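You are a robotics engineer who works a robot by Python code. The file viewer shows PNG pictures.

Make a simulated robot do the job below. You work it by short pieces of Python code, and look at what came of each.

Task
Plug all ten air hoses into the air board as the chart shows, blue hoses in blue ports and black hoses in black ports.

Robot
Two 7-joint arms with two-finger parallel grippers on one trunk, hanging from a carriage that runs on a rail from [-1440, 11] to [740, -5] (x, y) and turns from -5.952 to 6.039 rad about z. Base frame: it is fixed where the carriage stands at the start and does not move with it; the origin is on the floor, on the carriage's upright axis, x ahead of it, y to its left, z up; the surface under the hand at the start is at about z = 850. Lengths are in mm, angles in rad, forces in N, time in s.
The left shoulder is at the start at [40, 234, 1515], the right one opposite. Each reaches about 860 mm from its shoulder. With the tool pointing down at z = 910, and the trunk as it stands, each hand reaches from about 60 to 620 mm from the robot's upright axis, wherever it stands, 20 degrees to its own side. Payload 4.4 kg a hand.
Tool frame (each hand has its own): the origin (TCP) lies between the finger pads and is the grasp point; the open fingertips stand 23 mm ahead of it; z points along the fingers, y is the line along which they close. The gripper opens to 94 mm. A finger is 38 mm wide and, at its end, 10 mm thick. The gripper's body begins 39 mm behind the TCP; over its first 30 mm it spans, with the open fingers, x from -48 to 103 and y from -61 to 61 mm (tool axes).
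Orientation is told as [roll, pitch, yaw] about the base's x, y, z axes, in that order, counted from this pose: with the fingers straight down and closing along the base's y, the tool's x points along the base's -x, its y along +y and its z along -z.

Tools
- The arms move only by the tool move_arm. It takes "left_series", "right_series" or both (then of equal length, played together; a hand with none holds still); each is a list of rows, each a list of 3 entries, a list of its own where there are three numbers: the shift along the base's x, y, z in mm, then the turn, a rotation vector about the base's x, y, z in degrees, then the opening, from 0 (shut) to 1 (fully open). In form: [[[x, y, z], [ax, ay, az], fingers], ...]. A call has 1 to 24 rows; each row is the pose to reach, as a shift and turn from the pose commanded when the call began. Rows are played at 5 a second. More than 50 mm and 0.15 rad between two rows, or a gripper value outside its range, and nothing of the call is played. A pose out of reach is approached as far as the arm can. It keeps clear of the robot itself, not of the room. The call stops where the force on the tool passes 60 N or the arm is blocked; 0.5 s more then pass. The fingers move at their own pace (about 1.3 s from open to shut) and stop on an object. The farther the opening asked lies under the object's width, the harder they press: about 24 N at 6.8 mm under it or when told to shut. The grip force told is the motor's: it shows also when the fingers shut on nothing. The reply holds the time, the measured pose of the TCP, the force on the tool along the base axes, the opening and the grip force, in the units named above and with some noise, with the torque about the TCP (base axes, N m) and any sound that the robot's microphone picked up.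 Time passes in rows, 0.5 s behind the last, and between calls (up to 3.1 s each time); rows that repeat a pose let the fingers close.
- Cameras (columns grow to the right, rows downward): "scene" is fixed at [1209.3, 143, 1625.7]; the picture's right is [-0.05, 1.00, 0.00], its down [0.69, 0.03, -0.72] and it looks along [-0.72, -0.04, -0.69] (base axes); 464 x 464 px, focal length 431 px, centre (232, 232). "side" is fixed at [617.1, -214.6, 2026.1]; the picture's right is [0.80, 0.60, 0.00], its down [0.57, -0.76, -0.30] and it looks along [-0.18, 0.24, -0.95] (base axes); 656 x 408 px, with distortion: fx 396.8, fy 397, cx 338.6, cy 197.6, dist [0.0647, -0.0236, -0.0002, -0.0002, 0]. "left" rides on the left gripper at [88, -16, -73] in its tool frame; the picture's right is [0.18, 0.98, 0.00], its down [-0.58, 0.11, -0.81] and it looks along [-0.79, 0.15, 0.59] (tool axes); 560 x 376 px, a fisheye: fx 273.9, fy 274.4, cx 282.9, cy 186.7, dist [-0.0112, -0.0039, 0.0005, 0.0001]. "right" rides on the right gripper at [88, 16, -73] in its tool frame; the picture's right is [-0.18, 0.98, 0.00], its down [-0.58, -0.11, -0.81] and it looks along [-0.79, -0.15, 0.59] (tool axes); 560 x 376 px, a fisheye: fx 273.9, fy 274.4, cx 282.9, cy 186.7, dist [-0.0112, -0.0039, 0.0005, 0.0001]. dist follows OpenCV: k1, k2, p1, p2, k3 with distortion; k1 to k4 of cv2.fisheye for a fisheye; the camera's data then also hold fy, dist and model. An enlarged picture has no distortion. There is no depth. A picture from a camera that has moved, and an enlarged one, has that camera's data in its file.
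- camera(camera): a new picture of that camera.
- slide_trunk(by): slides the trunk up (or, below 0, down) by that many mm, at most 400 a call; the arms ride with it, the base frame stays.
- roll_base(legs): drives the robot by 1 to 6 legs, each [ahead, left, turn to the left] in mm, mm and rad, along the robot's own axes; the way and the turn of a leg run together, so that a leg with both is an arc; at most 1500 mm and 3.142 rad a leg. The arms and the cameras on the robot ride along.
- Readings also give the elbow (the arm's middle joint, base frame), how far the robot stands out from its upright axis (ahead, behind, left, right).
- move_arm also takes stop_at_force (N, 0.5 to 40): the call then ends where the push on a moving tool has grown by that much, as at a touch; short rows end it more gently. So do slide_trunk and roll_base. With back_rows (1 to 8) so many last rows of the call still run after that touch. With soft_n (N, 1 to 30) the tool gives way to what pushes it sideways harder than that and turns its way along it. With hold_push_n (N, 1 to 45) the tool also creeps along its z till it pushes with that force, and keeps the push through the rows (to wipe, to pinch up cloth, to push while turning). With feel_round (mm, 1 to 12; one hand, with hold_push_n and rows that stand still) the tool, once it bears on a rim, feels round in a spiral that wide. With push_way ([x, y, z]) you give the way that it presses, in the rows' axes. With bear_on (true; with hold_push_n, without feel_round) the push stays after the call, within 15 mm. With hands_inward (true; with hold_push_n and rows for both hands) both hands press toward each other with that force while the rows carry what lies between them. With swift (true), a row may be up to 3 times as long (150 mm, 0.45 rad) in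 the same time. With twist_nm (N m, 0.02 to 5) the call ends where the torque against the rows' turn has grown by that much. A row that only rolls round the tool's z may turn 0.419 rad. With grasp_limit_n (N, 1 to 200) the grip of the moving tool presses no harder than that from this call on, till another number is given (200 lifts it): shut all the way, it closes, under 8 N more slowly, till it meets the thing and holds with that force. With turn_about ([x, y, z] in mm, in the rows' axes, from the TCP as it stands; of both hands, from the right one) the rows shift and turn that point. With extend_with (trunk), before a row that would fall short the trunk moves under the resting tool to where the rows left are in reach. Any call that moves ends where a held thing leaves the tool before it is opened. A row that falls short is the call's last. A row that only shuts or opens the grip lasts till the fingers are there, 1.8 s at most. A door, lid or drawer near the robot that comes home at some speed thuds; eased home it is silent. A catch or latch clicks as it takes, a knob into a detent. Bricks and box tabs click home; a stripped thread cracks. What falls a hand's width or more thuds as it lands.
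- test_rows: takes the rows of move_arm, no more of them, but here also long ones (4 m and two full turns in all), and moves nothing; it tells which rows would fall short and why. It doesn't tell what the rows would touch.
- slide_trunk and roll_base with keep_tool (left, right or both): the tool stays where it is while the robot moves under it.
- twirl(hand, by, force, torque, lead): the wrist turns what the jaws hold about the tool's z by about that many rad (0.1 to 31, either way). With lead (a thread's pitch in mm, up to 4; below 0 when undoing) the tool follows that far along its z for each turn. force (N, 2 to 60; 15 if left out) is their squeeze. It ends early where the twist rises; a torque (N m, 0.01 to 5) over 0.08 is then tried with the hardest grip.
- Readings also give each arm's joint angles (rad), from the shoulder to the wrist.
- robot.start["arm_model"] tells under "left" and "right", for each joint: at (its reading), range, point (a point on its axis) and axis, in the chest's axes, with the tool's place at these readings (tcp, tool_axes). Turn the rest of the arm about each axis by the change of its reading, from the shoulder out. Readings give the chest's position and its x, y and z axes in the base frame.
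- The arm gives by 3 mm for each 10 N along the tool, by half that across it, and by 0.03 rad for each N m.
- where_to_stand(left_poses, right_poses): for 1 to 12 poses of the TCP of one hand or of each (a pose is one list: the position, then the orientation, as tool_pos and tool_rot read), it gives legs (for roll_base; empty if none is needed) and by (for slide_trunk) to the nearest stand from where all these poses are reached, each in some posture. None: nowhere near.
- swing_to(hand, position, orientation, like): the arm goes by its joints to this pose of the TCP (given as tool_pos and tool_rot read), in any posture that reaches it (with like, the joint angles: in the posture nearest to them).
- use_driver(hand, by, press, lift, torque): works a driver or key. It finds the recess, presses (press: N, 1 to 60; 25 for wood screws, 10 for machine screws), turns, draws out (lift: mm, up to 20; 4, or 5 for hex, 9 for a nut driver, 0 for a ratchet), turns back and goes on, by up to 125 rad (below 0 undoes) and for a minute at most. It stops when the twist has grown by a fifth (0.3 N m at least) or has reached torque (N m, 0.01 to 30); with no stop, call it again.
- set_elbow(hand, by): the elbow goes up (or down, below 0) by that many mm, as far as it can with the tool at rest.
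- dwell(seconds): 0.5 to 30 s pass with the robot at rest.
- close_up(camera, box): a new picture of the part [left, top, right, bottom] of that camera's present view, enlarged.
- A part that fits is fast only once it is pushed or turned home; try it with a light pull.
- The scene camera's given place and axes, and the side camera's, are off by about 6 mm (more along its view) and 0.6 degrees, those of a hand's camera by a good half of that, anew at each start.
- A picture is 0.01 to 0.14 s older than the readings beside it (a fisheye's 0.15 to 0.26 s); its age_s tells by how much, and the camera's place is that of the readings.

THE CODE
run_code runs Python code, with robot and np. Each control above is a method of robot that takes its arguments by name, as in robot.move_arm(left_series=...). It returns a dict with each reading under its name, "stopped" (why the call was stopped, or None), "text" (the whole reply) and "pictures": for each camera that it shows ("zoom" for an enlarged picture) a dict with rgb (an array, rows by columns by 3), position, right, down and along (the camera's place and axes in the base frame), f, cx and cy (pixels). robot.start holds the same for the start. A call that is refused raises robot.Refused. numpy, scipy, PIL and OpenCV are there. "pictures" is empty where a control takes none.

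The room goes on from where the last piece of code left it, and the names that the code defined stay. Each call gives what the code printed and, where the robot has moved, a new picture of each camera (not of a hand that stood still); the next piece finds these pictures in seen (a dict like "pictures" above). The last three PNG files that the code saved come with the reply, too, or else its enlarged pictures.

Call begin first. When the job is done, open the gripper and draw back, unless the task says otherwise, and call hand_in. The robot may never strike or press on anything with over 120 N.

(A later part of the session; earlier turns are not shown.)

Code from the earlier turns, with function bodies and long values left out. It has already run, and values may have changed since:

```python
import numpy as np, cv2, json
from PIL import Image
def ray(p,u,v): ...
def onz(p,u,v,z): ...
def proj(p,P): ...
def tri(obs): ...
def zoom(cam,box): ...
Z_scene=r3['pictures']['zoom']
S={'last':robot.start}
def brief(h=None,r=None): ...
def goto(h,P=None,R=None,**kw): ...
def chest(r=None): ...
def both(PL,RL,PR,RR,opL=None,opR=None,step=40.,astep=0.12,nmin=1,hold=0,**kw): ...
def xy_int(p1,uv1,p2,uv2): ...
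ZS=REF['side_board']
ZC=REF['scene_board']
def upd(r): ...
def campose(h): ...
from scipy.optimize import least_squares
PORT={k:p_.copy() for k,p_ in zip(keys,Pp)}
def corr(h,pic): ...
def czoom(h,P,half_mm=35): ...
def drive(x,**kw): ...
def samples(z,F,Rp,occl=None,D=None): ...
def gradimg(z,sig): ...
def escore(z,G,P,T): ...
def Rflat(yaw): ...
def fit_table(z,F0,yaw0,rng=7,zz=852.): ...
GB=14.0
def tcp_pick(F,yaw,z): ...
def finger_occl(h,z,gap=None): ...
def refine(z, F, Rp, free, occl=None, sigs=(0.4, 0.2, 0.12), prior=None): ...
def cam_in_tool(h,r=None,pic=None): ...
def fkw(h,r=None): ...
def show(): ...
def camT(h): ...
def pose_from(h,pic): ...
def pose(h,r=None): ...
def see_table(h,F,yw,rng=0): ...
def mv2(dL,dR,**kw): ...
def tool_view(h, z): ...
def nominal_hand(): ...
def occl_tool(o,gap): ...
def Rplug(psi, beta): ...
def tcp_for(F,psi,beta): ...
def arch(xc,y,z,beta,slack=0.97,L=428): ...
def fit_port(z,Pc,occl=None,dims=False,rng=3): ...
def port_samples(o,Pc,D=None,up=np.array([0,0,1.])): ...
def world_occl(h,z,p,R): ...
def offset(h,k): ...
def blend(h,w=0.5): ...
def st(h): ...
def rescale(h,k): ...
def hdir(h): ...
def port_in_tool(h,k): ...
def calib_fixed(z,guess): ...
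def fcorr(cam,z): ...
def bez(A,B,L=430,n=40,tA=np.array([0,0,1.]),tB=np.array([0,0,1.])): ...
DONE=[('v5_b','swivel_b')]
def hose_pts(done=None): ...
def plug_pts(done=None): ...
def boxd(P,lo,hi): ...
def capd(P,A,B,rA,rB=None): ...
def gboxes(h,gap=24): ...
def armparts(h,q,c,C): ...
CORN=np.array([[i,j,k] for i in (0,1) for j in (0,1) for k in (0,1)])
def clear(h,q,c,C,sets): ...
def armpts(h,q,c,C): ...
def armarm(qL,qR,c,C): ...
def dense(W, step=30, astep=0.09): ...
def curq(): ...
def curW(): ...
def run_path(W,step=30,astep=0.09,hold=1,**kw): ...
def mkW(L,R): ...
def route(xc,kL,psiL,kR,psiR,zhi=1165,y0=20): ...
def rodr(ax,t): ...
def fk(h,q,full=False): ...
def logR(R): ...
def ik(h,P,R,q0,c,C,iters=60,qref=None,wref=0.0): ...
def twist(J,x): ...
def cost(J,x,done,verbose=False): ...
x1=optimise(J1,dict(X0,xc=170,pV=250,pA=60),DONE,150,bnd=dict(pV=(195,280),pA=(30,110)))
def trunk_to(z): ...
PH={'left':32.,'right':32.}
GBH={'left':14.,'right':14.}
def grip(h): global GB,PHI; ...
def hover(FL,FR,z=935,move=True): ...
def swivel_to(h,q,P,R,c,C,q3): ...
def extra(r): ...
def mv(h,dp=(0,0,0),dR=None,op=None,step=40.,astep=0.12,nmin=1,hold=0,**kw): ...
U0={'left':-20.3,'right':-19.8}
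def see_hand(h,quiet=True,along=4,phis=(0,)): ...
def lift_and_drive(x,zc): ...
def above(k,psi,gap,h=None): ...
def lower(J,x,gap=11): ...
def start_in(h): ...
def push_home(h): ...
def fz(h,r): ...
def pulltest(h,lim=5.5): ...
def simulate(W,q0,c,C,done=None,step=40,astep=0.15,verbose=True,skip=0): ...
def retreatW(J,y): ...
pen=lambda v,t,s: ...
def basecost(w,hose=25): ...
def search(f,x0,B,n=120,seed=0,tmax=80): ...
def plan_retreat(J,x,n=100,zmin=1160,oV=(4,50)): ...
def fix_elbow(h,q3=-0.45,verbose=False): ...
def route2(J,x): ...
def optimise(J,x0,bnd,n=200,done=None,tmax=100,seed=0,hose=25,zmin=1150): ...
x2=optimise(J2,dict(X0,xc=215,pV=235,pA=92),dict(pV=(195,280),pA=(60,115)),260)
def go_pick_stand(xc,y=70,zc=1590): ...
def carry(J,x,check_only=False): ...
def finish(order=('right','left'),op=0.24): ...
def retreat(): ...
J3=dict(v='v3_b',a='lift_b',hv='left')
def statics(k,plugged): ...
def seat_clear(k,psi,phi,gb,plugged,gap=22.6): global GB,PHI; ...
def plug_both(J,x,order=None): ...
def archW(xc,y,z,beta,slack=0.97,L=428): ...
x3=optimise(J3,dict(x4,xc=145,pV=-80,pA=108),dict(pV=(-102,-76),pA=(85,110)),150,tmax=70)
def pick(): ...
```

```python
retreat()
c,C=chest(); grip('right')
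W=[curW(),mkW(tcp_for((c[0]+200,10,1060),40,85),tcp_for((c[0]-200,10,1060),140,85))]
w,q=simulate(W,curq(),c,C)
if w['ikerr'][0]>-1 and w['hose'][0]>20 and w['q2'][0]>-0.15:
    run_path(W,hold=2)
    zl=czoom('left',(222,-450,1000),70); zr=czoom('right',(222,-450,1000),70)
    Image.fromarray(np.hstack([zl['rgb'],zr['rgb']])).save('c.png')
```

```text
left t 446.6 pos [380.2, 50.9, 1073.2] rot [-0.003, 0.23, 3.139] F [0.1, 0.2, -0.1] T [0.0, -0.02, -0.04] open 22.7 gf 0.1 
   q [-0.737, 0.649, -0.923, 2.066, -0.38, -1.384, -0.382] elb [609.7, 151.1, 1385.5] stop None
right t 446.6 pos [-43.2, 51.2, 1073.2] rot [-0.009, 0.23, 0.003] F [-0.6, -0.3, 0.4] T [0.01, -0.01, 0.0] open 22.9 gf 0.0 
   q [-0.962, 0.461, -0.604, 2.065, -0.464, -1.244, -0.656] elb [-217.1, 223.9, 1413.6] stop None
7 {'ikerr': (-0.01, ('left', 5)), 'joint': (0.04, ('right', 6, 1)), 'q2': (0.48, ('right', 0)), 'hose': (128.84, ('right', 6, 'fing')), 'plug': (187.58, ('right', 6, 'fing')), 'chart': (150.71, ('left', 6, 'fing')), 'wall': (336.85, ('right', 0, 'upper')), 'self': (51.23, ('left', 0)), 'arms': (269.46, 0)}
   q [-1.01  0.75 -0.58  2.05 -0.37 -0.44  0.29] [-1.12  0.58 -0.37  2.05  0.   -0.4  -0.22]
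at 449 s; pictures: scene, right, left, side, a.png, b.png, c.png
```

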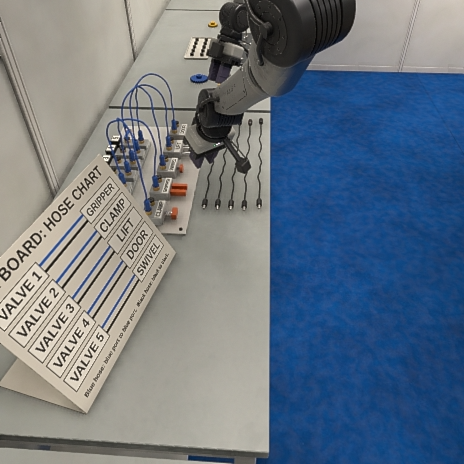

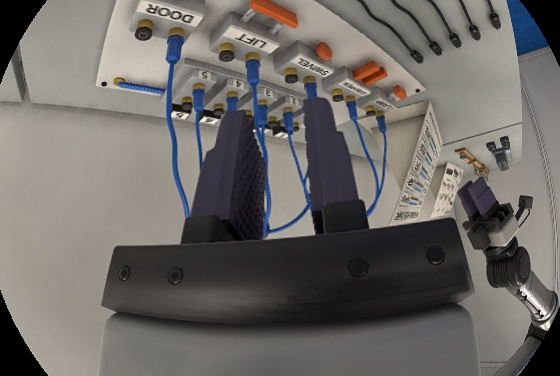

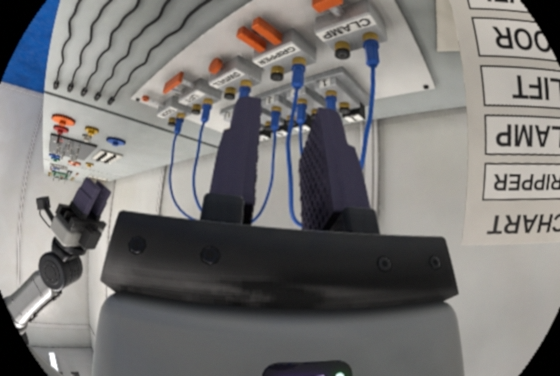

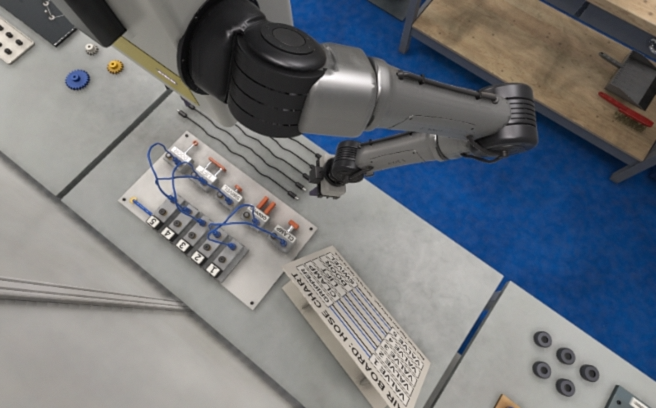

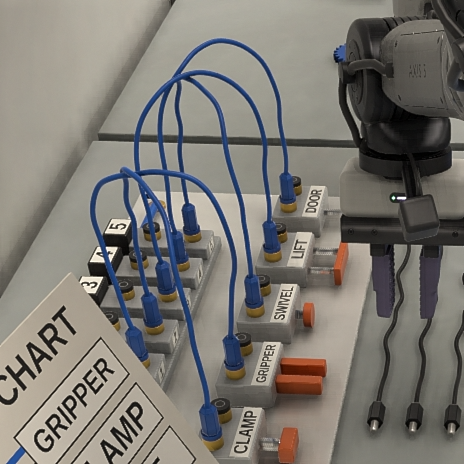

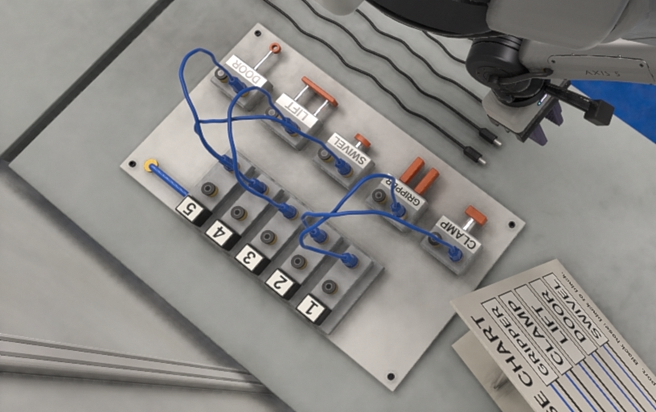

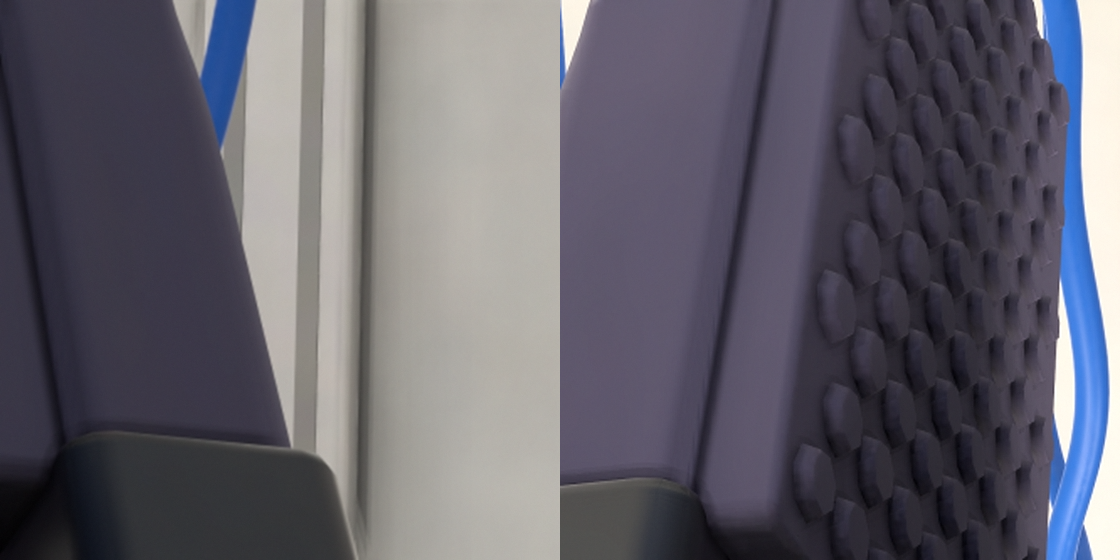

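```python
W=[curW(),mkW(tcp_for((c[0]+200,10,1060),15,85),tcp_for((c[0]-200,10,1060),170,85))]
run_path(W,hold=2)
zl=czoom('left',(222,-450,930),70); zr=czoom('right',(222,-450,930),70)
Image.fromarray(np.hstack([zl['rgb'],zr['rgb']])).save('c.png')
```

```text
at 451 s; pictures: scene, right, left, side, c.png
```

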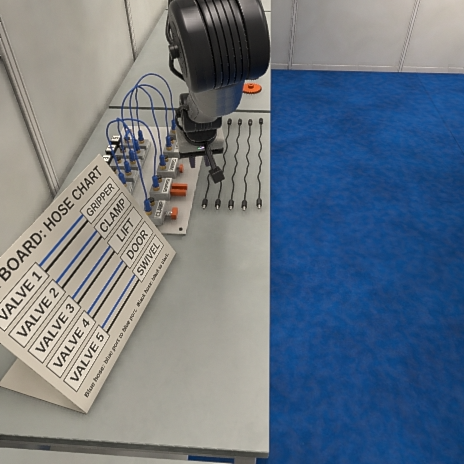

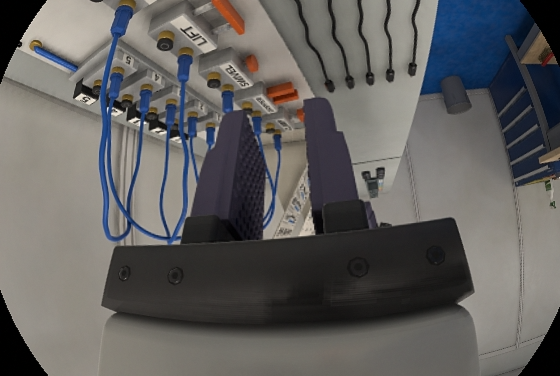

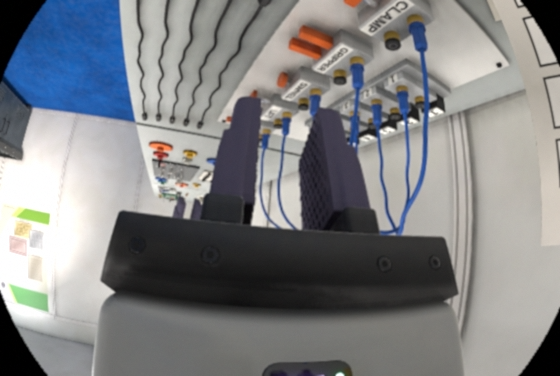

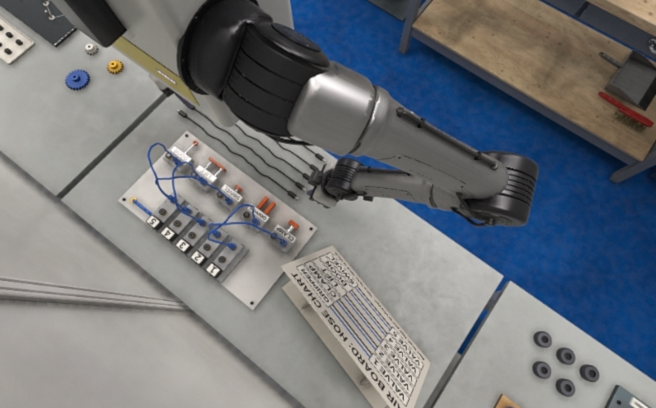

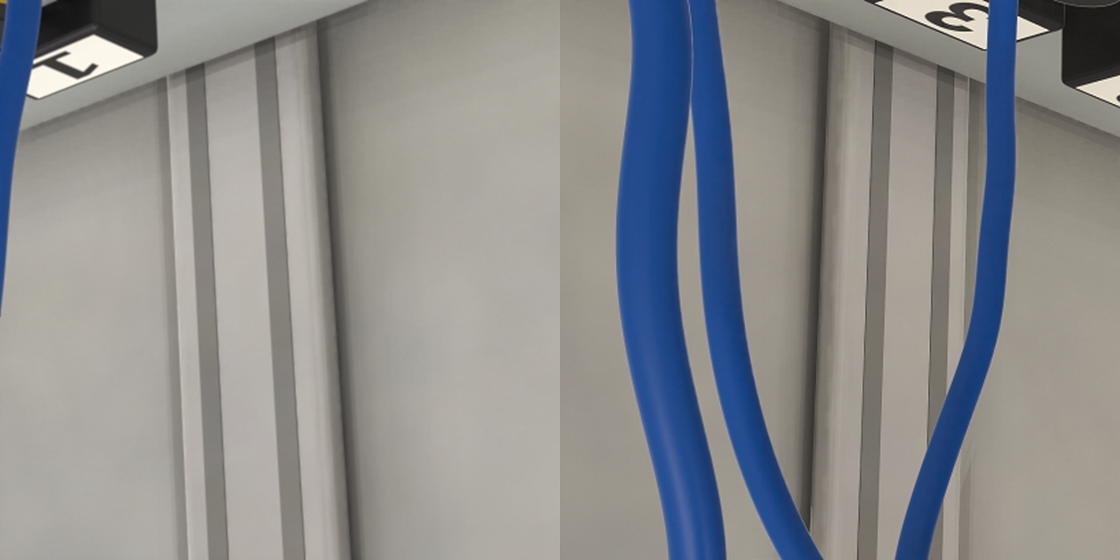

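```python
print(xy_int(zl,(206,280),zr,(315,280)),xy_int(zl,(279,280),zr,(379,280)))
for z,uv in ((zl,(335,280)),(zr,(259,280))):
    d=ray(z,*uv); 
    print([ (z['position']+d*(yy-z['position'][1])/d[1])[:2] for yy in (-455,-465,-475)])
Q=hose_pts(); ims=[]
for cam,box in (('scene',[80,60,230,220]),('side',[110,120,330,320])):
    z=fcorr(cam,zoom(cam,box)); im=z['rgb'].copy()
    for uv in proj(z,Q): cv2.circle(im,(int(uv[0]),int(uv[1])),1,(255,0,0),-1)
    Image.fromarray(im).save(cam+'.png')
```

```text
[ 217.17 -438.74  926.52] [ 239.06 -438.88  932.55]
[array([ 247.04, -455.  ]), array([ 242.31, -465.  ]), array([ 237.57, -475.  ])]
[array([ 211.14, -455.  ]), array([ 218.33, -465.  ]), array([ 225.53, -475.  ])]
at 451 s; pictures: scene.png, side.png
```

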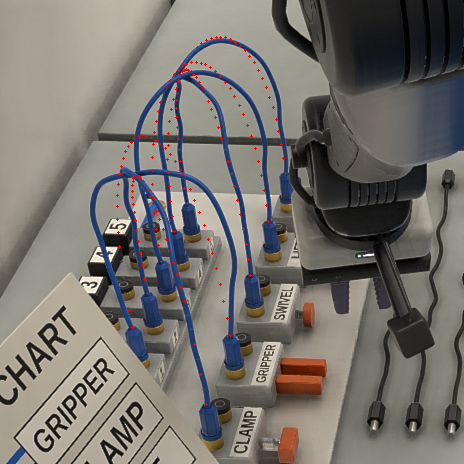

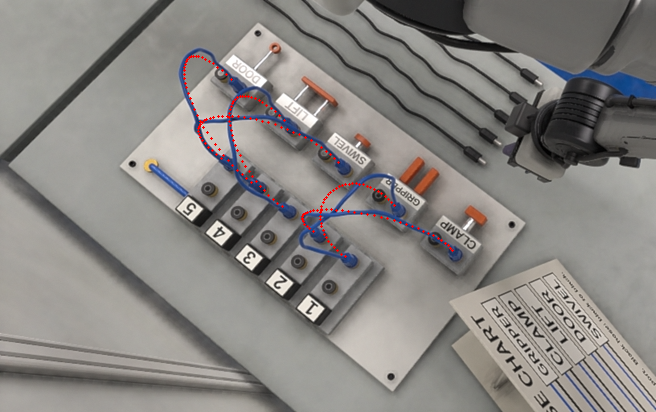

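```python
ZSc=fcorr('side',ZS); ZCc=fcorr('scene',ZC)
for n,a_,b_ in [('door ring',(277,46),(396,81)),('lift plate',(305,77),(375,116)),('lift plate2',(337,103),(368,155)),('swivel',(361,137),(331,198)),('jaw1',(420,159),(348,265)),('jaw2',(436,171),(343,287)),('clamp',(478,210),(313,352))]:
    print(n,tri([(ZSc,*a_),(ZCc,*b_)]))
from functools import lru_cache
@lru_cache(None)
def elastica(s,L=425,n=40):
    l=L/n; t=(np.arange(n)+0.5)/n; th0=np.pi/2-np.pi*t
    def res(th): return np.r_[np.diff(np.r_[np.pi/2,th,-np.pi/2])*np.r_[1.41,np.ones(n-1),1.41],(l*np.cos(th).sum()-s)*0.5,l*np.sin(th).sum()*0.5]
    th=least_squares(res,th0).x; return np.vstack([[0,0],np.cumsum(np.c_[np.cos(th),np.sin(th)]*l,0)])
def hose_pts(done=None):
    P=[]
    for a,b in (DONE if done is None else done):
        A=PORT[a]+[0,0,29]; d=PORT[b]-PORT[a]; s=np.hypot(d[0],d[1]); E=elastica(int(s)); P.append(A+E[:,:1]*d/s+E[:,1:]*[0,0,1])
    return np.vstack(P)
def wallclear(P,r=0):
    P=np.atleast_2d(P); dx=np.maximum(np.abs(P[:,0]-228)-24,0); dy=P[:,1]+438.5
    return (np.minimum(P[:,1]+449,np.where(dy>0,np.hypot(dx,dy),dx+dy*(dx==0)))-r).min()
def clear(h,q,c,C,sets):
    p,R,caps=armparts(h,q,c,C); out={}
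    for name,P in sets.items():
        Pl=(P-p)@R; ds={k:boxd(Pl,*b).min() for k,b in gboxes(h).items()}; ds.update({k:capd(P,*v).min() for k,v in caps.items()})
        k=min(ds,key=ds.get); out[name]=(ds[k],k)
    cy=-16 if h=='left' else 16; b=gboxes(h)['body']
    ys={'cam':wallclear(p+np.array([[x,cy+y,z] for x,z in ((102,-63),(119,-78),(109,-96),(104,-103),(85,-110)) for y in (-16,0,16)])@R.T),'body':wallclear(p+(np.array(b[0])+CORN*(np.array(b[1])-np.array(b[0])))@R.T)}
    t=np.linspace(0,1,4); ys.update({k:wallclear(v[0]+t[:,None]*(v[1]-v[0]),v[2]+t*(v[3]-v[2])) for k,v in caps.items()}); k=min(ys,key=ys.get); out['wall']=(ys[k],k)
    return out
Q=hose_pts(); print(Q[:,2].max())
z=fcorr('side',zoom('side',[110,120,330,320])); im=z['rgb'].copy()
for uv in proj(z,Q): cv2.circle(im,(int(uv[0]),int(uv[1])),1,(255,0,0),-1)
Image.fromarray(im).save('side.png')
K1=dict(v='v1_k',a='gripper_k',hv='right'); K2=dict(v='v2_k',a='clamp_k',hv='right'); K5=dict(v='v5_k',a='swivel_k',hv='right'); K4=dict(v='v4_k',a='door_k',hv='left'); K3=dict(v='v3_k',a='lift_k',hv='left')
def setgrip(J):
    hv=J['hv']; ha='left' if hv=='right' else 'right'; base={'left':-20.3,'right':-19.8}
    PH[hv]=30.;GBH[hv]=19.5;U0[hv]=base[hv]+0.3; PH[ha]=32.;GBH[ha]=14.;U0[ha]=base[ha]
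setgrip(K1)
y1=optimise(K1,dict(x1,xc=165,zc=1600,pV=225,pA=92,zV=1155,midA=0.4,my=0),dict(pV=(185,260),pA=(86,115)),220,tmax=90,hose=18)
```

```text
door ring (array([-66.57, -44.86, 879.66]), [np.float64(0.3752074551653865), np.float64(0.37520745516537035)])
lift plate (array([  4.51, -56.66, 884.2 ]), [np.float64(0.9144392689795042), np.float64(0.9144392689794981)])
lift plate2 (array([ 70.08, -56.84, 883.99]), [np.float64(3.3422080093544544), np.float64(3.342208009354504)])
swivel (array([135.19, -77.82, 883.67]), [np.float64(1.2039144034746265), np.float64(1.2039144034747613)])
jaw1 (array([226.35, -51.17, 882.65]), [np.float64(1.5208613141014327), np.float64(1.5208613141015135)])
jaw2 (array([257.13, -51.09, 884.06]), [np.float64(1.8851769806301382), np.float64(1.8851769806300813)])
clamp (array([344.19, -60.69, 890.15]), [np.float64(1.893896344438976), np.float64(1.8938963444388612)])
1112.3235329531426
{'xc': 179.9, 'zc': 1605.2, 'half': 128.2, 'y1': -60.0, 'zV': 1150.0, 'zA': 1119.8, 'pV': 238.2, 'pA': 106.1, 'mid': 0.9, 'mx': -9.6, 'oA': 0.0, 'midA': 0.3, 'my': -20.0} cost 109.97
twist -40
25 {'ikerr': (-14.57, ('left', 16)), 'joint': (0.0, ('left', 15, 1)), 'q2': (-0.4, ('left', 23)), 'hose': (6.75, ('left', 24, 'body')), 'plug': (10.93, ('left', 24, 'fing')), 'chart': (107.82, ('left', 6, 'body')), 'wall': (21.3, ('right', 17, 'wrist')), 'self': (52.74, ('right', 9)), 'arms': (89.86, 14)}
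   q [-0.69 -0.39 -0.12  1.33 -1.47 -0.39  1.36] [ 0.31 -0.1  -0.95  0.77  0.78 -1.21 -2.01]
at 451 s; pictures: side.png
```

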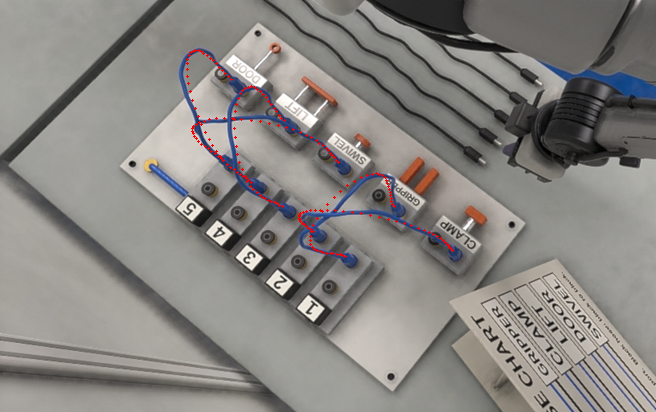

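```python
K1=dict(v='v1_k',a='gripper_k',hv='left'); setgrip(K1)
y1=optimise(K1,dict(x3,xc=280,pV=-45,pA=115,oA=5),dict(pV=(-75,-5),pA=(88,135)),200,tmax=75,hose=18)
setgrip(K2)
y2=optimise(K2,dict(x2,xc=170,pV=225,pA=90),dict(pV=(190,260),pA=(86,115)),200,tmax=75,hose=18,done=DONE+[('v1_k','gripper_k')])
```

```text
{'xc': 308.2, 'zc': 1630.0, 'half': 145.0, 'y1': -60.0, 'zV': 1150.0, 'zA': 1147.2, 'pV': -56.0, 'pA': 118.7, 'mid': 0.6, 'midA': 0.7, 'mx': 11.8, 'my': -14.0, 'oA': 0.0} cost 4.47
twist 38
21 {'ikerr': (-0.26, ('left', 20)), 'joint': (0.1, ('left', 5, 4)), 'q2': (-0.11, ('left', 20)), 'hose': (0.85, ('right', 20, 'body')), 'plug': (12.62, ('right', 20, 'fing')), 'chart': (36.12, ('left', 19, 'fore2')), 'wall': (33.26, ('left', 13, 'wrist')), 'self': (55.6, ('left', 10)), 'arms': (118.76, 20)}
   q [ 0.33 -0.11 -0.95  0.63  0.83 -1.12 -2.07] [-0.63 -0.04 -0.23  1.39  0.12 -0.25 -0.49]
{'xc': 95.7, 'zc': 1628.6, 'half': 145.0, 'y1': -60.0, 'zV': 1150.0, 'zA': 1103.3, 'pV': 207.2, 'pA': 86.0, 'mid': 0.5, 'midA': 0.5, 'mx': 2.3, 'my': -20.0, 'oA': 9.2} cost 2.72
twist 20
21 {'ikerr': (-0.1, ('right', 20)), 'joint': (0.09, ('right', 5, 4)), 'q2': (-0.12, ('left', 13)), 'hose': (4.15, ('right', 19, 'body')), 'plug': (11.6, ('left', 20, 'fing')), 'chart': (72.36, ('left', 18, 'body')), 'wall': (72.5, ('right', 13, 'wrist')), 'self': (45.8, ('right', 11)), 'arms': (152.14, 20)}
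   q [-0.68 -0.02  0.03  1.43  0.31 -0.2  -0.4 ] [ 0.19 -0.12 -0.8   0.79  0.69 -0.94 -1.64]
at 451 s; pictures: none, as the robot has not moved
```

```python
Zs=fcorr('scene',Z_scene)
BR=[onz(Zs,*uv,857) for uv in [(281,93),(308,94),(334,96),(361,96),(389,92)]]; BL=[onz(Zs,*uv,857) for uv in [(243,303),(277,303),(311,303),(346,307),(385,303)]]
print(np.array(BR),np.array(BL))
setgrip(K1); c,C=chest(); grip('right')
run_path([curW(),mkW(tcp_for((c[0]+210,50,1040),0,45),tcp_for((c[0]-210,50,1040),180,45))])
go_pick_stand(48)
hover(BL[0]+[12,0,0],BR[0]-[12,0,0],z=945); brief()
```

```text
[[-189.37    4.47  857.  ]
 [-188.63   42.15  857.  ]
 [-185.03   78.47  857.  ]
 [-187.08  115.79  857.  ]
 [-200.44  154.32  857.  ]] [[273.27   2.08 857.  ]
 [271.15  38.99 857.  ]
 [269.03  75.88 857.  ]
 [273.69 114.12 857.  ]
 [264.43 156.11 857.  ]]
left elbow by 47.1 -> [-1.037, 0.323, -0.464, 2.063, -0.482, -1.176, -0.831]
right elbow by 24.2 -> [-1.021, 0.36, -0.487, 2.063, -0.461, -1.192, -0.792]
6 {'ikerr': (-0.02, ('left', 1)), 'joint': (0.13, ('left', 0, 1)), 'q2': (0.03, ('left', 5)), 'hose': (140.2, ('left', 5, 'wrist')), 'plug': (174.36, ('left', 5, 'body')), 'chart': (155.35, ('left', 5, 'fing')), 'wall': (345.83, ('right', 5, 'upper')), 'self': (25.95, ('right', 5)), 'arms': (90.04, 5)}
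   q [-0.85  0.03 -0.45  1.51 -1.2  -1.58 -0.57] [-0.84  0.07 -0.49  1.53 -1.15 -1.59 -0.56]
chest [50.1, -0.4, 1590.0] [45.5, -2.4, -1.57] None
left plug [289.89   5.6  856.  ] 0.4 0.66
right plug [-189.37    8.77  856.  ] 180.0 0.56
left t 462.2 pos [246.6, -1.4, 945.3] rot [-0.005, 1.047, 3.133] F [1.0, 0.1, 0.0] T [0.03, 0.04, -0.03] open 37.6 gf 0.1 
   q [-0.642, -0.066, -0.447, 1.319, -1.203, -1.597, -0.606] elb [246.7, 159.0, 1276.3] stop None
right t 462.2 pos [-169.9, 5.9, 946.1] rot [0.002, 1.009, 0.002] F [-0.1, -0.1, 0.4] T [0.0, 0.0, -0.01] open 37.6 gf 0.1 
   q [-0.667, 0.01, -0.464, 1.384, -1.121, -1.574, -0.611] elb [-175.5, 168.0, 1278.6] stop None
at 462 s; pictures: scene, right, left, side, a.png
```

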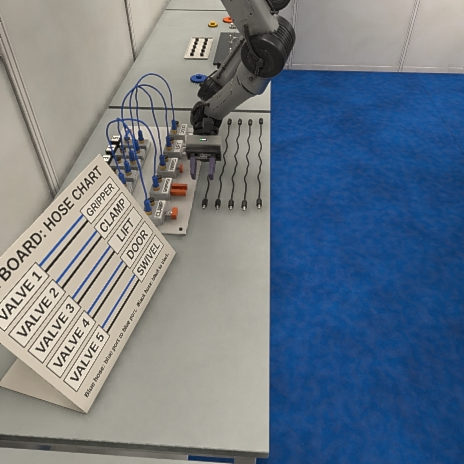

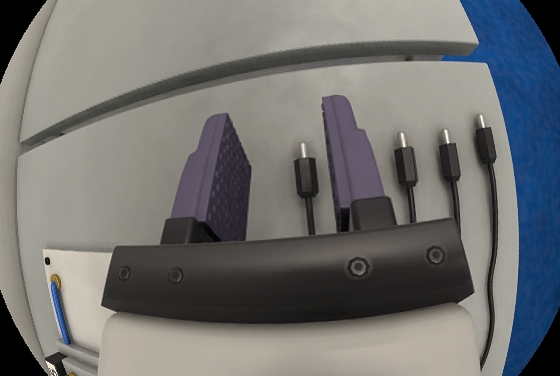

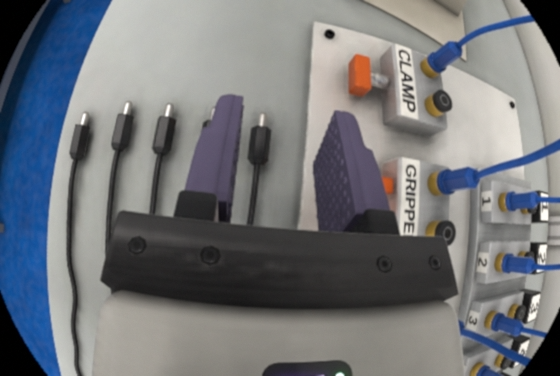

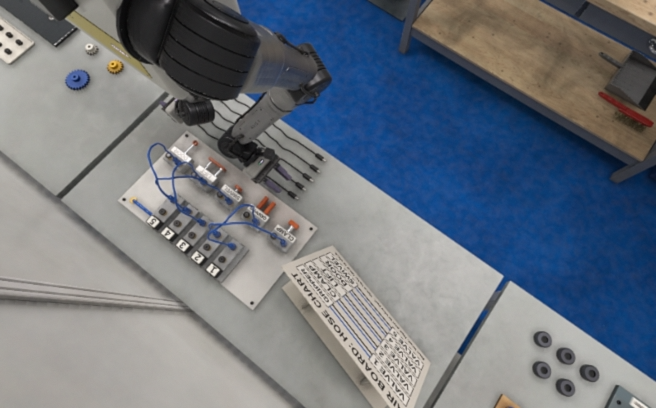

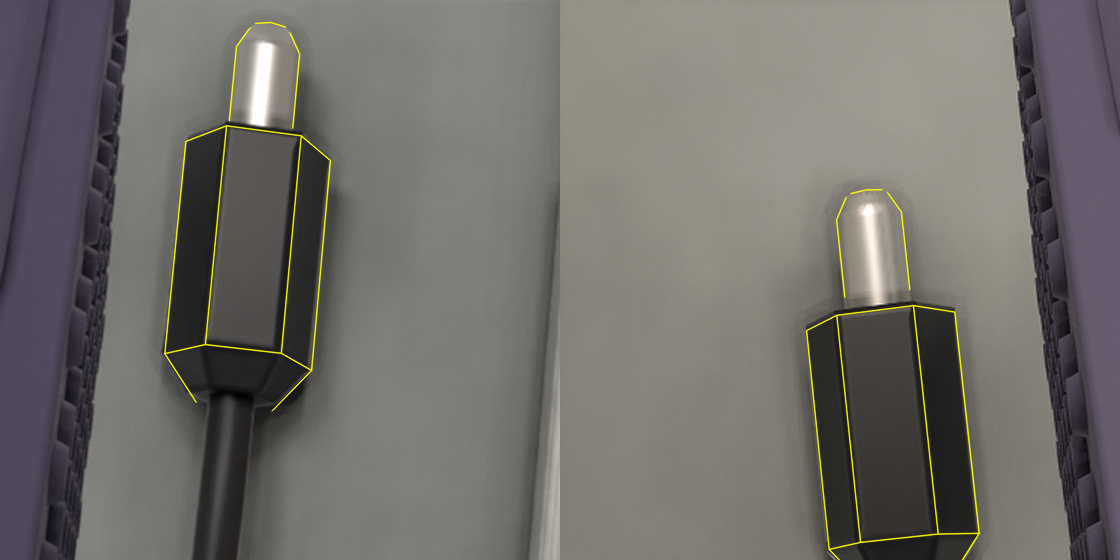

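```python
pl=corr('left',campose('left')); e=[onz(pl,*uv,857) for uv in [(313,22),(309,100),(304,200)]]; print(e)
if max(p[1] for p in e)<-19.5:
    pick()
```

```text
[array([404.92, -28.88, 857.  ]), array([320.16, -29.24, 857.  ]), array([240.12, -31.01, 857.  ])]
left plug [291.42   3.77 856.  ] 0.2 0.72
right plug [-189.47    6.69  856.  ] 179.5 0.63
left plug [291.03   4.73 856.  ] 0.4 0.73
right plug [-190.73    7.93  856.  ] 179.1 0.65
  stop: stopped in row 6 (left hand): the force on the tool changed 
left plug [290.13   5.76 856.  ] 0.3 0.7
   err [-0.12  0.  ]
z 877.3 F h -0.9 lat 0.8 z -0.3 T [0.04, 0.02, 0.0] open 24.8
  stop: stopped in row 6 (right hand): the force on the tool changed
right plug [-190.21    7.67  856.  ] 179.3 0.64
   err [ 0.22 -0.52]
z 878.6 F h 0.3 lat -0.4 z -0.6 T [-0.03, 0.02, -0.01] open 24.6
14.7 14.7
left along 30.0 u -22.6 lat 1.03 phi 29.8 roll -1.2 score 0.67
right along 22.8 u -22.5 lat -0.65 phi 31.1 roll 0.9 score 0.62
14.7 14.7
at 474 s; pictures: scene, right, left, side, a.png
```

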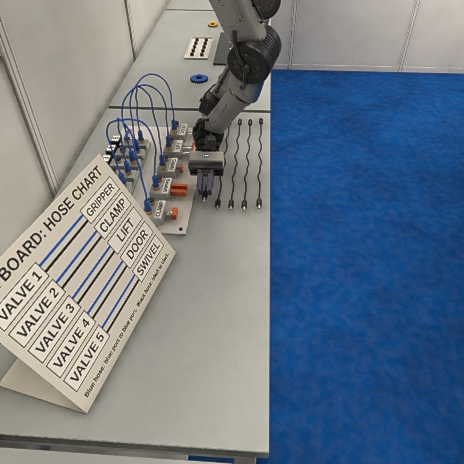

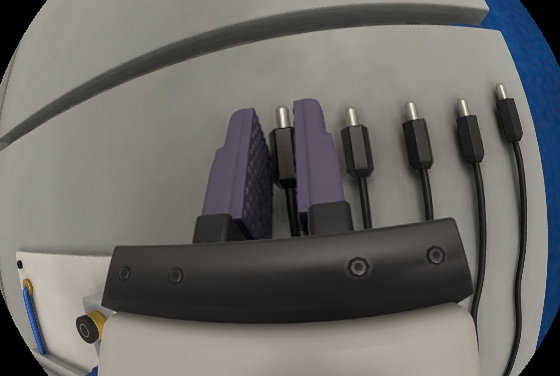

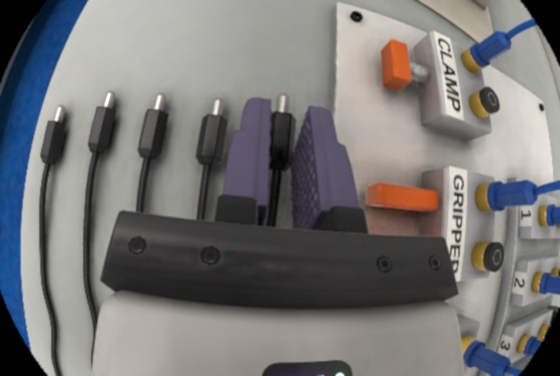

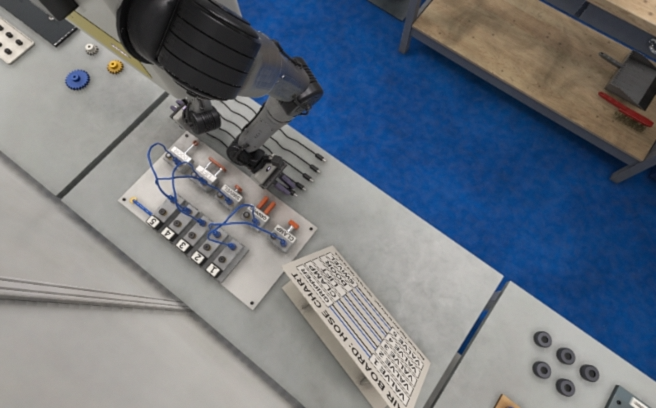

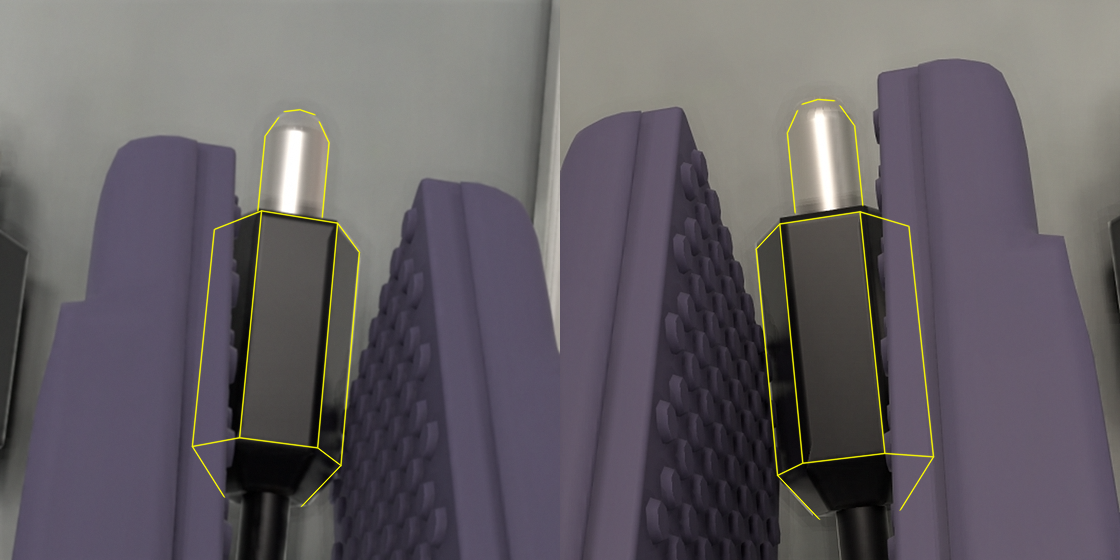

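```python
lift_and_drive(y1['xc'],y1['zc'])
if carry(K1,y1):
    Image.fromarray(zoom('scene',[80,60,230,220])['rgb']).save('a.png')
```

```text
{'left': array([-1.05,  0.25, -0.43,  2.08, -0.53, -1.21, -0.89]), 'right': array([-1.03,  0.31, -0.45,  2.07, -0.48, -1.19, -0.85])} 14.7 14.7
chest [302.4, -2.5, 1590.6] [301.0, 2.2, -1.568] None
22 {'ikerr': (-0.15, ('left', 21)), 'joint': (0.09, ('right', 14, 1)), 'q2': (-0.13, ('right', 14)), 'hose': (0.85, ('right', 21, 'body')), 'plug': (12.62, ('right', 21, 'fing')), 'chart': (29.65, ('left', 20, 'fore2')), 'wall': (33.39, ('left', 14, 'wrist')), 'self': (55.43, ('left', 11)), 'arms': (118.81, 21)}
   q [ 0.3  -0.08 -0.92  0.71  0.79 -1.15 -2.05] [-0.65 -0.06 -0.22  1.4   0.11 -0.26 -0.5 ]
left t 491.7 pos [260.0, -288.5, 994.2] rot [0.001, -0.526, 2.166] F [0.3, 1.1, -1.3] T [0.0, 0.02, 0.01] open 14.7 gf 24.1 
   q [0.272, 0.051, -0.99, 1.103, 0.813, -1.321, -1.834] elb [527.0, -159.3, 1271.4] stop None
right t 491.7 pos [212.5, -114.8, 986.6] rot [-0.004, -0.558, -1.063] F [-0.2, 0.7, 0.3] T [-0.01, -0.02, -0.04] open 14.7 gf 23.9 
   q [-0.77, -0.068, -0.22, 1.681, 0.065, -0.415, -0.497] elb [99.6, 194.2, 1341.5] stop None
at 492 s; pictures: scene, right, left, side, a.png
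```

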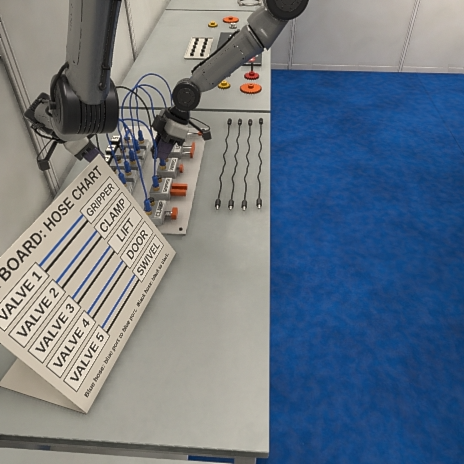

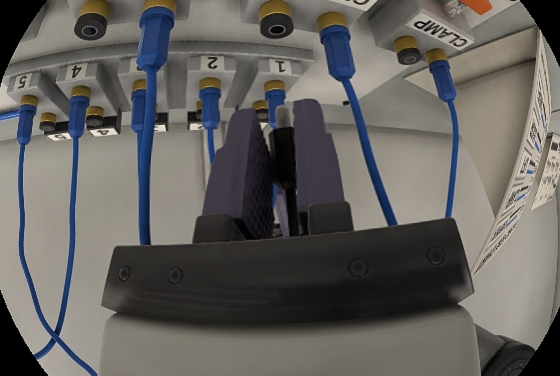

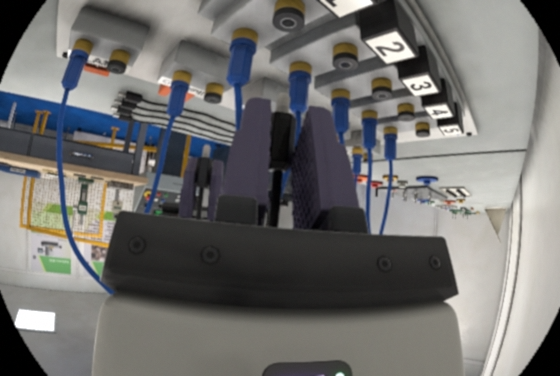

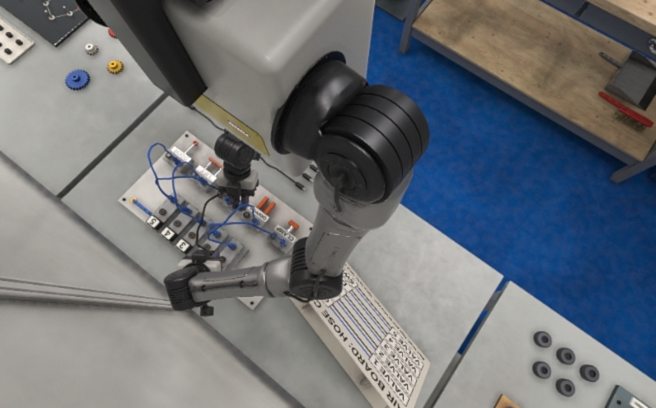

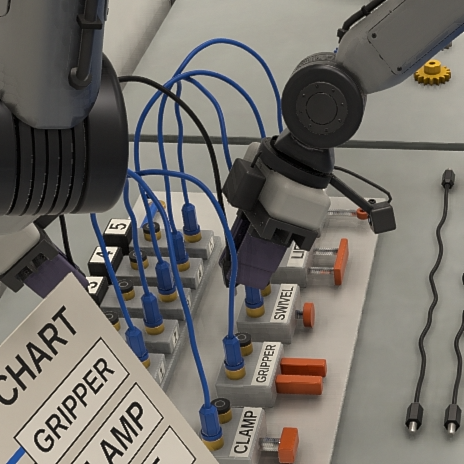

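```python
lower(K1,y1); ims=[]
for h in ('left','right'):
    dep,im=start_in(h); ims.append(im)
Image.fromarray(np.vstack(ims)).save('b.png')
```

```text
left along 29.3 u -20.1 lat 0.73 phi 30.1 roll -1.1 score 0.71
right along 22.8 u -20.9 lat -0.38 phi 31.4 roll 1.6 score 0.72
left v1_k port seen [ 3.23 -0.19 -0.35] 0.76 tip->port h 0.53 lat 0.85 z -14.36 lean [0.34 0.16]
left v1_k port seen [ 1.76 -1.41 -1.52] 0.76 tip->port h 1.04 lat 0.05 z -3.49 lean [0.38 0.12]
left v1_k port seen [ 1.14  0.16 -0.44] 0.75 tip->port h -1.07 lat -0.28 z -3.88 lean [0.28 0.18]
left v1_k port seen [ 1.99 -0.87 -0.21] 0.77 tip->port h 0.75 lat -0.18 z -3.23 lean [0.3  0.18]
  stop: stopped in row 12 (left hand): the force on the tool changed
z 942.1 F h 0.2 lat -0.9 z -3.1 T [-0.06, -0.04, 0.02] open 14.7
left v1_k port seen [ 0.56 -0.99  0.36] 0.78 tip->port h 0.53 lat 0.23 z 5.83 lean [ 0.31 -0.08]
right gripper_k port seen [ 2.55  1.16 -0.42] 0.81 tip->port h -0.21 lat -3.66 z -12.22 lean [0.29 0.41]
right gripper_k port seen [ 2.24  1.78 -0.22] 0.79 tip->port h 0.12 lat 0.06 z -3.67 lean [0.31 0.4 ]
  stop: stopped in row 12 (right hand): the force on the tool change
z 933.8 F h -2.9 lat 0.3 z -3.2 T [-0.04, 0.0, -0.03] open 14.7
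right gripper_k port seen [ 2.8   2.41 -0.23] 0.69 tip->port h 1.62 lat -0.21 z 6.30 lean [0.5 0.1]
at 503 s; pictures: scene, right, left, side, a.png, b.png
```

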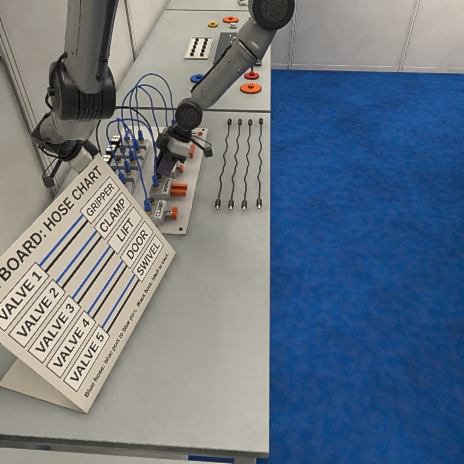

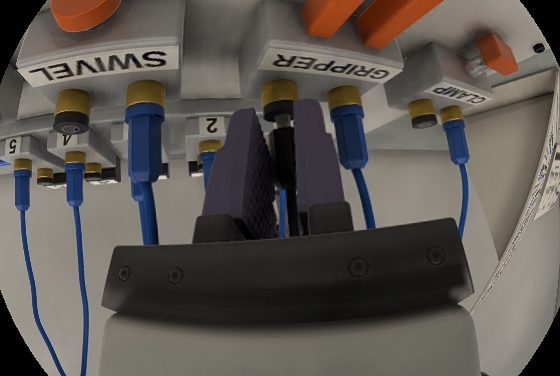

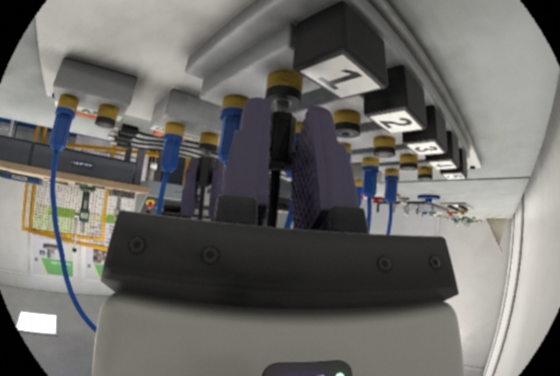

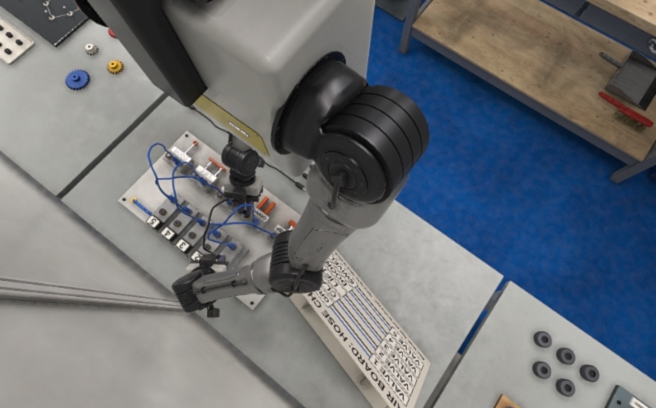

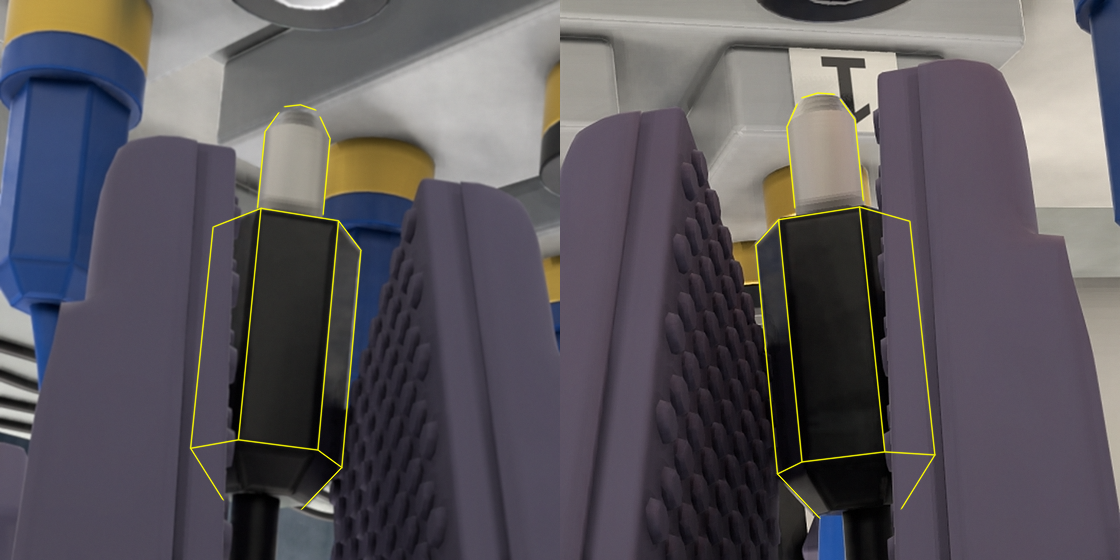

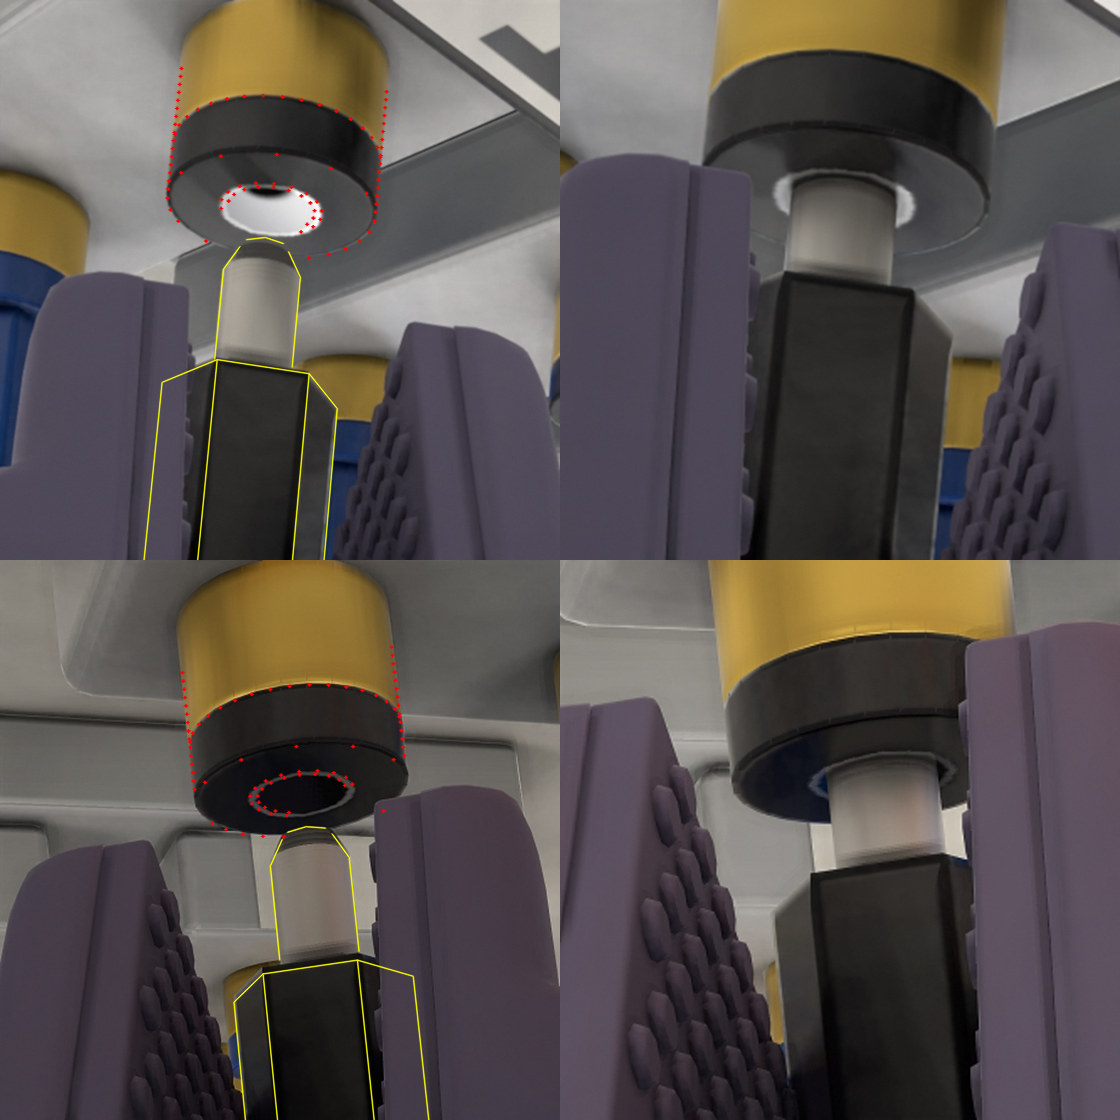

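```python
ok=finish(('left','right')); print(ok)
if ok:
    DONE.append((K1['v'],K1['a'])); print(plan_retreat(K1,y1,oV=(6,22)))
```

```text
>> heard: snap
  stop: stopped in row 16 (left hand): the force on the tool changed
z 933.6 F h 0.6 lat 0.9 z 0.5 T [0.0, -0.05, 0.02] open 14.7
left v1_k snap True
left pull -7.37 rise -0.4 cmd 2
   repress 12.86 rest [2.2, 0.1, 3.3]
  >> heard: snap
  stop: stopped in row 16 (right hand): the force on the tool change
z 925.9 F h -0.4 lat -0.1 z -0.4 T [-0.08, -0.01, 0.02] open 14.7
right gripper_k snap True
right pull -7.31 rise 1.9 cmd 2
   repress 11.31 rest [1.5, 0.9, 4.6]
left t 518.6 pos [265.6, -289.7, 933.8] rot [-0.007, -0.524, 2.16] F [0.0, -0.4, 0.5] T [0.02, 0.03, 0.02] open 22.9 gf 0.1 
   q [0.321, -0.07, -0.977, 0.714, 0.845, -1.148, -2.035] elb [482.8, -176.1, 1281.7] stop None
right t 518.6 pos [213.5, -113.6, 926.4] rot [0.017, -0.562, -1.081] F [0.0, -0.3, -0.2] T [0.02, -0.01, -0.01] open 22.7 gf 0.1 
   q [-0.644, -0.042, -0.243, 1.405, 0.113, -0.257, -0.473] elb [94.0, 157.5, 1310.8] stop None
True
{'oV': 19.8, 'oA': 25.0, 'zV': 1160.0, 'zA': 1010.0, 'half': 192.0, 'y1': -13.2, 'mx': 3.1, 'mid': 0.7, 'beta': 87.4} cost 2.29
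23 {'ikerr': (-0.47, ('right', 18)), 'joint': (0.09, ('left', 16, 4)), 'q2': (-0.04, ('right', 0)), 'chart': (41.15, ('left', 0, 'fore2')), 'wall': (18.85, ('left', 7, 'wrist')), 'self': (55.12, ('right', 22)), 'arms': (147.69, 0), 'hose': (11.95, ('left', 2, 'fing')), 'plug': (62.86, ('right', 2, 'fing'))}
   q [-1.02  0.36 -0.5   2.06 -0.47 -1.2  -0.78] [-0.96  0.45 -0.6   2.06 -0.46 -1.25 -0.67]
True
at 519 s; pictures: scene, right, left, side, a.png
```

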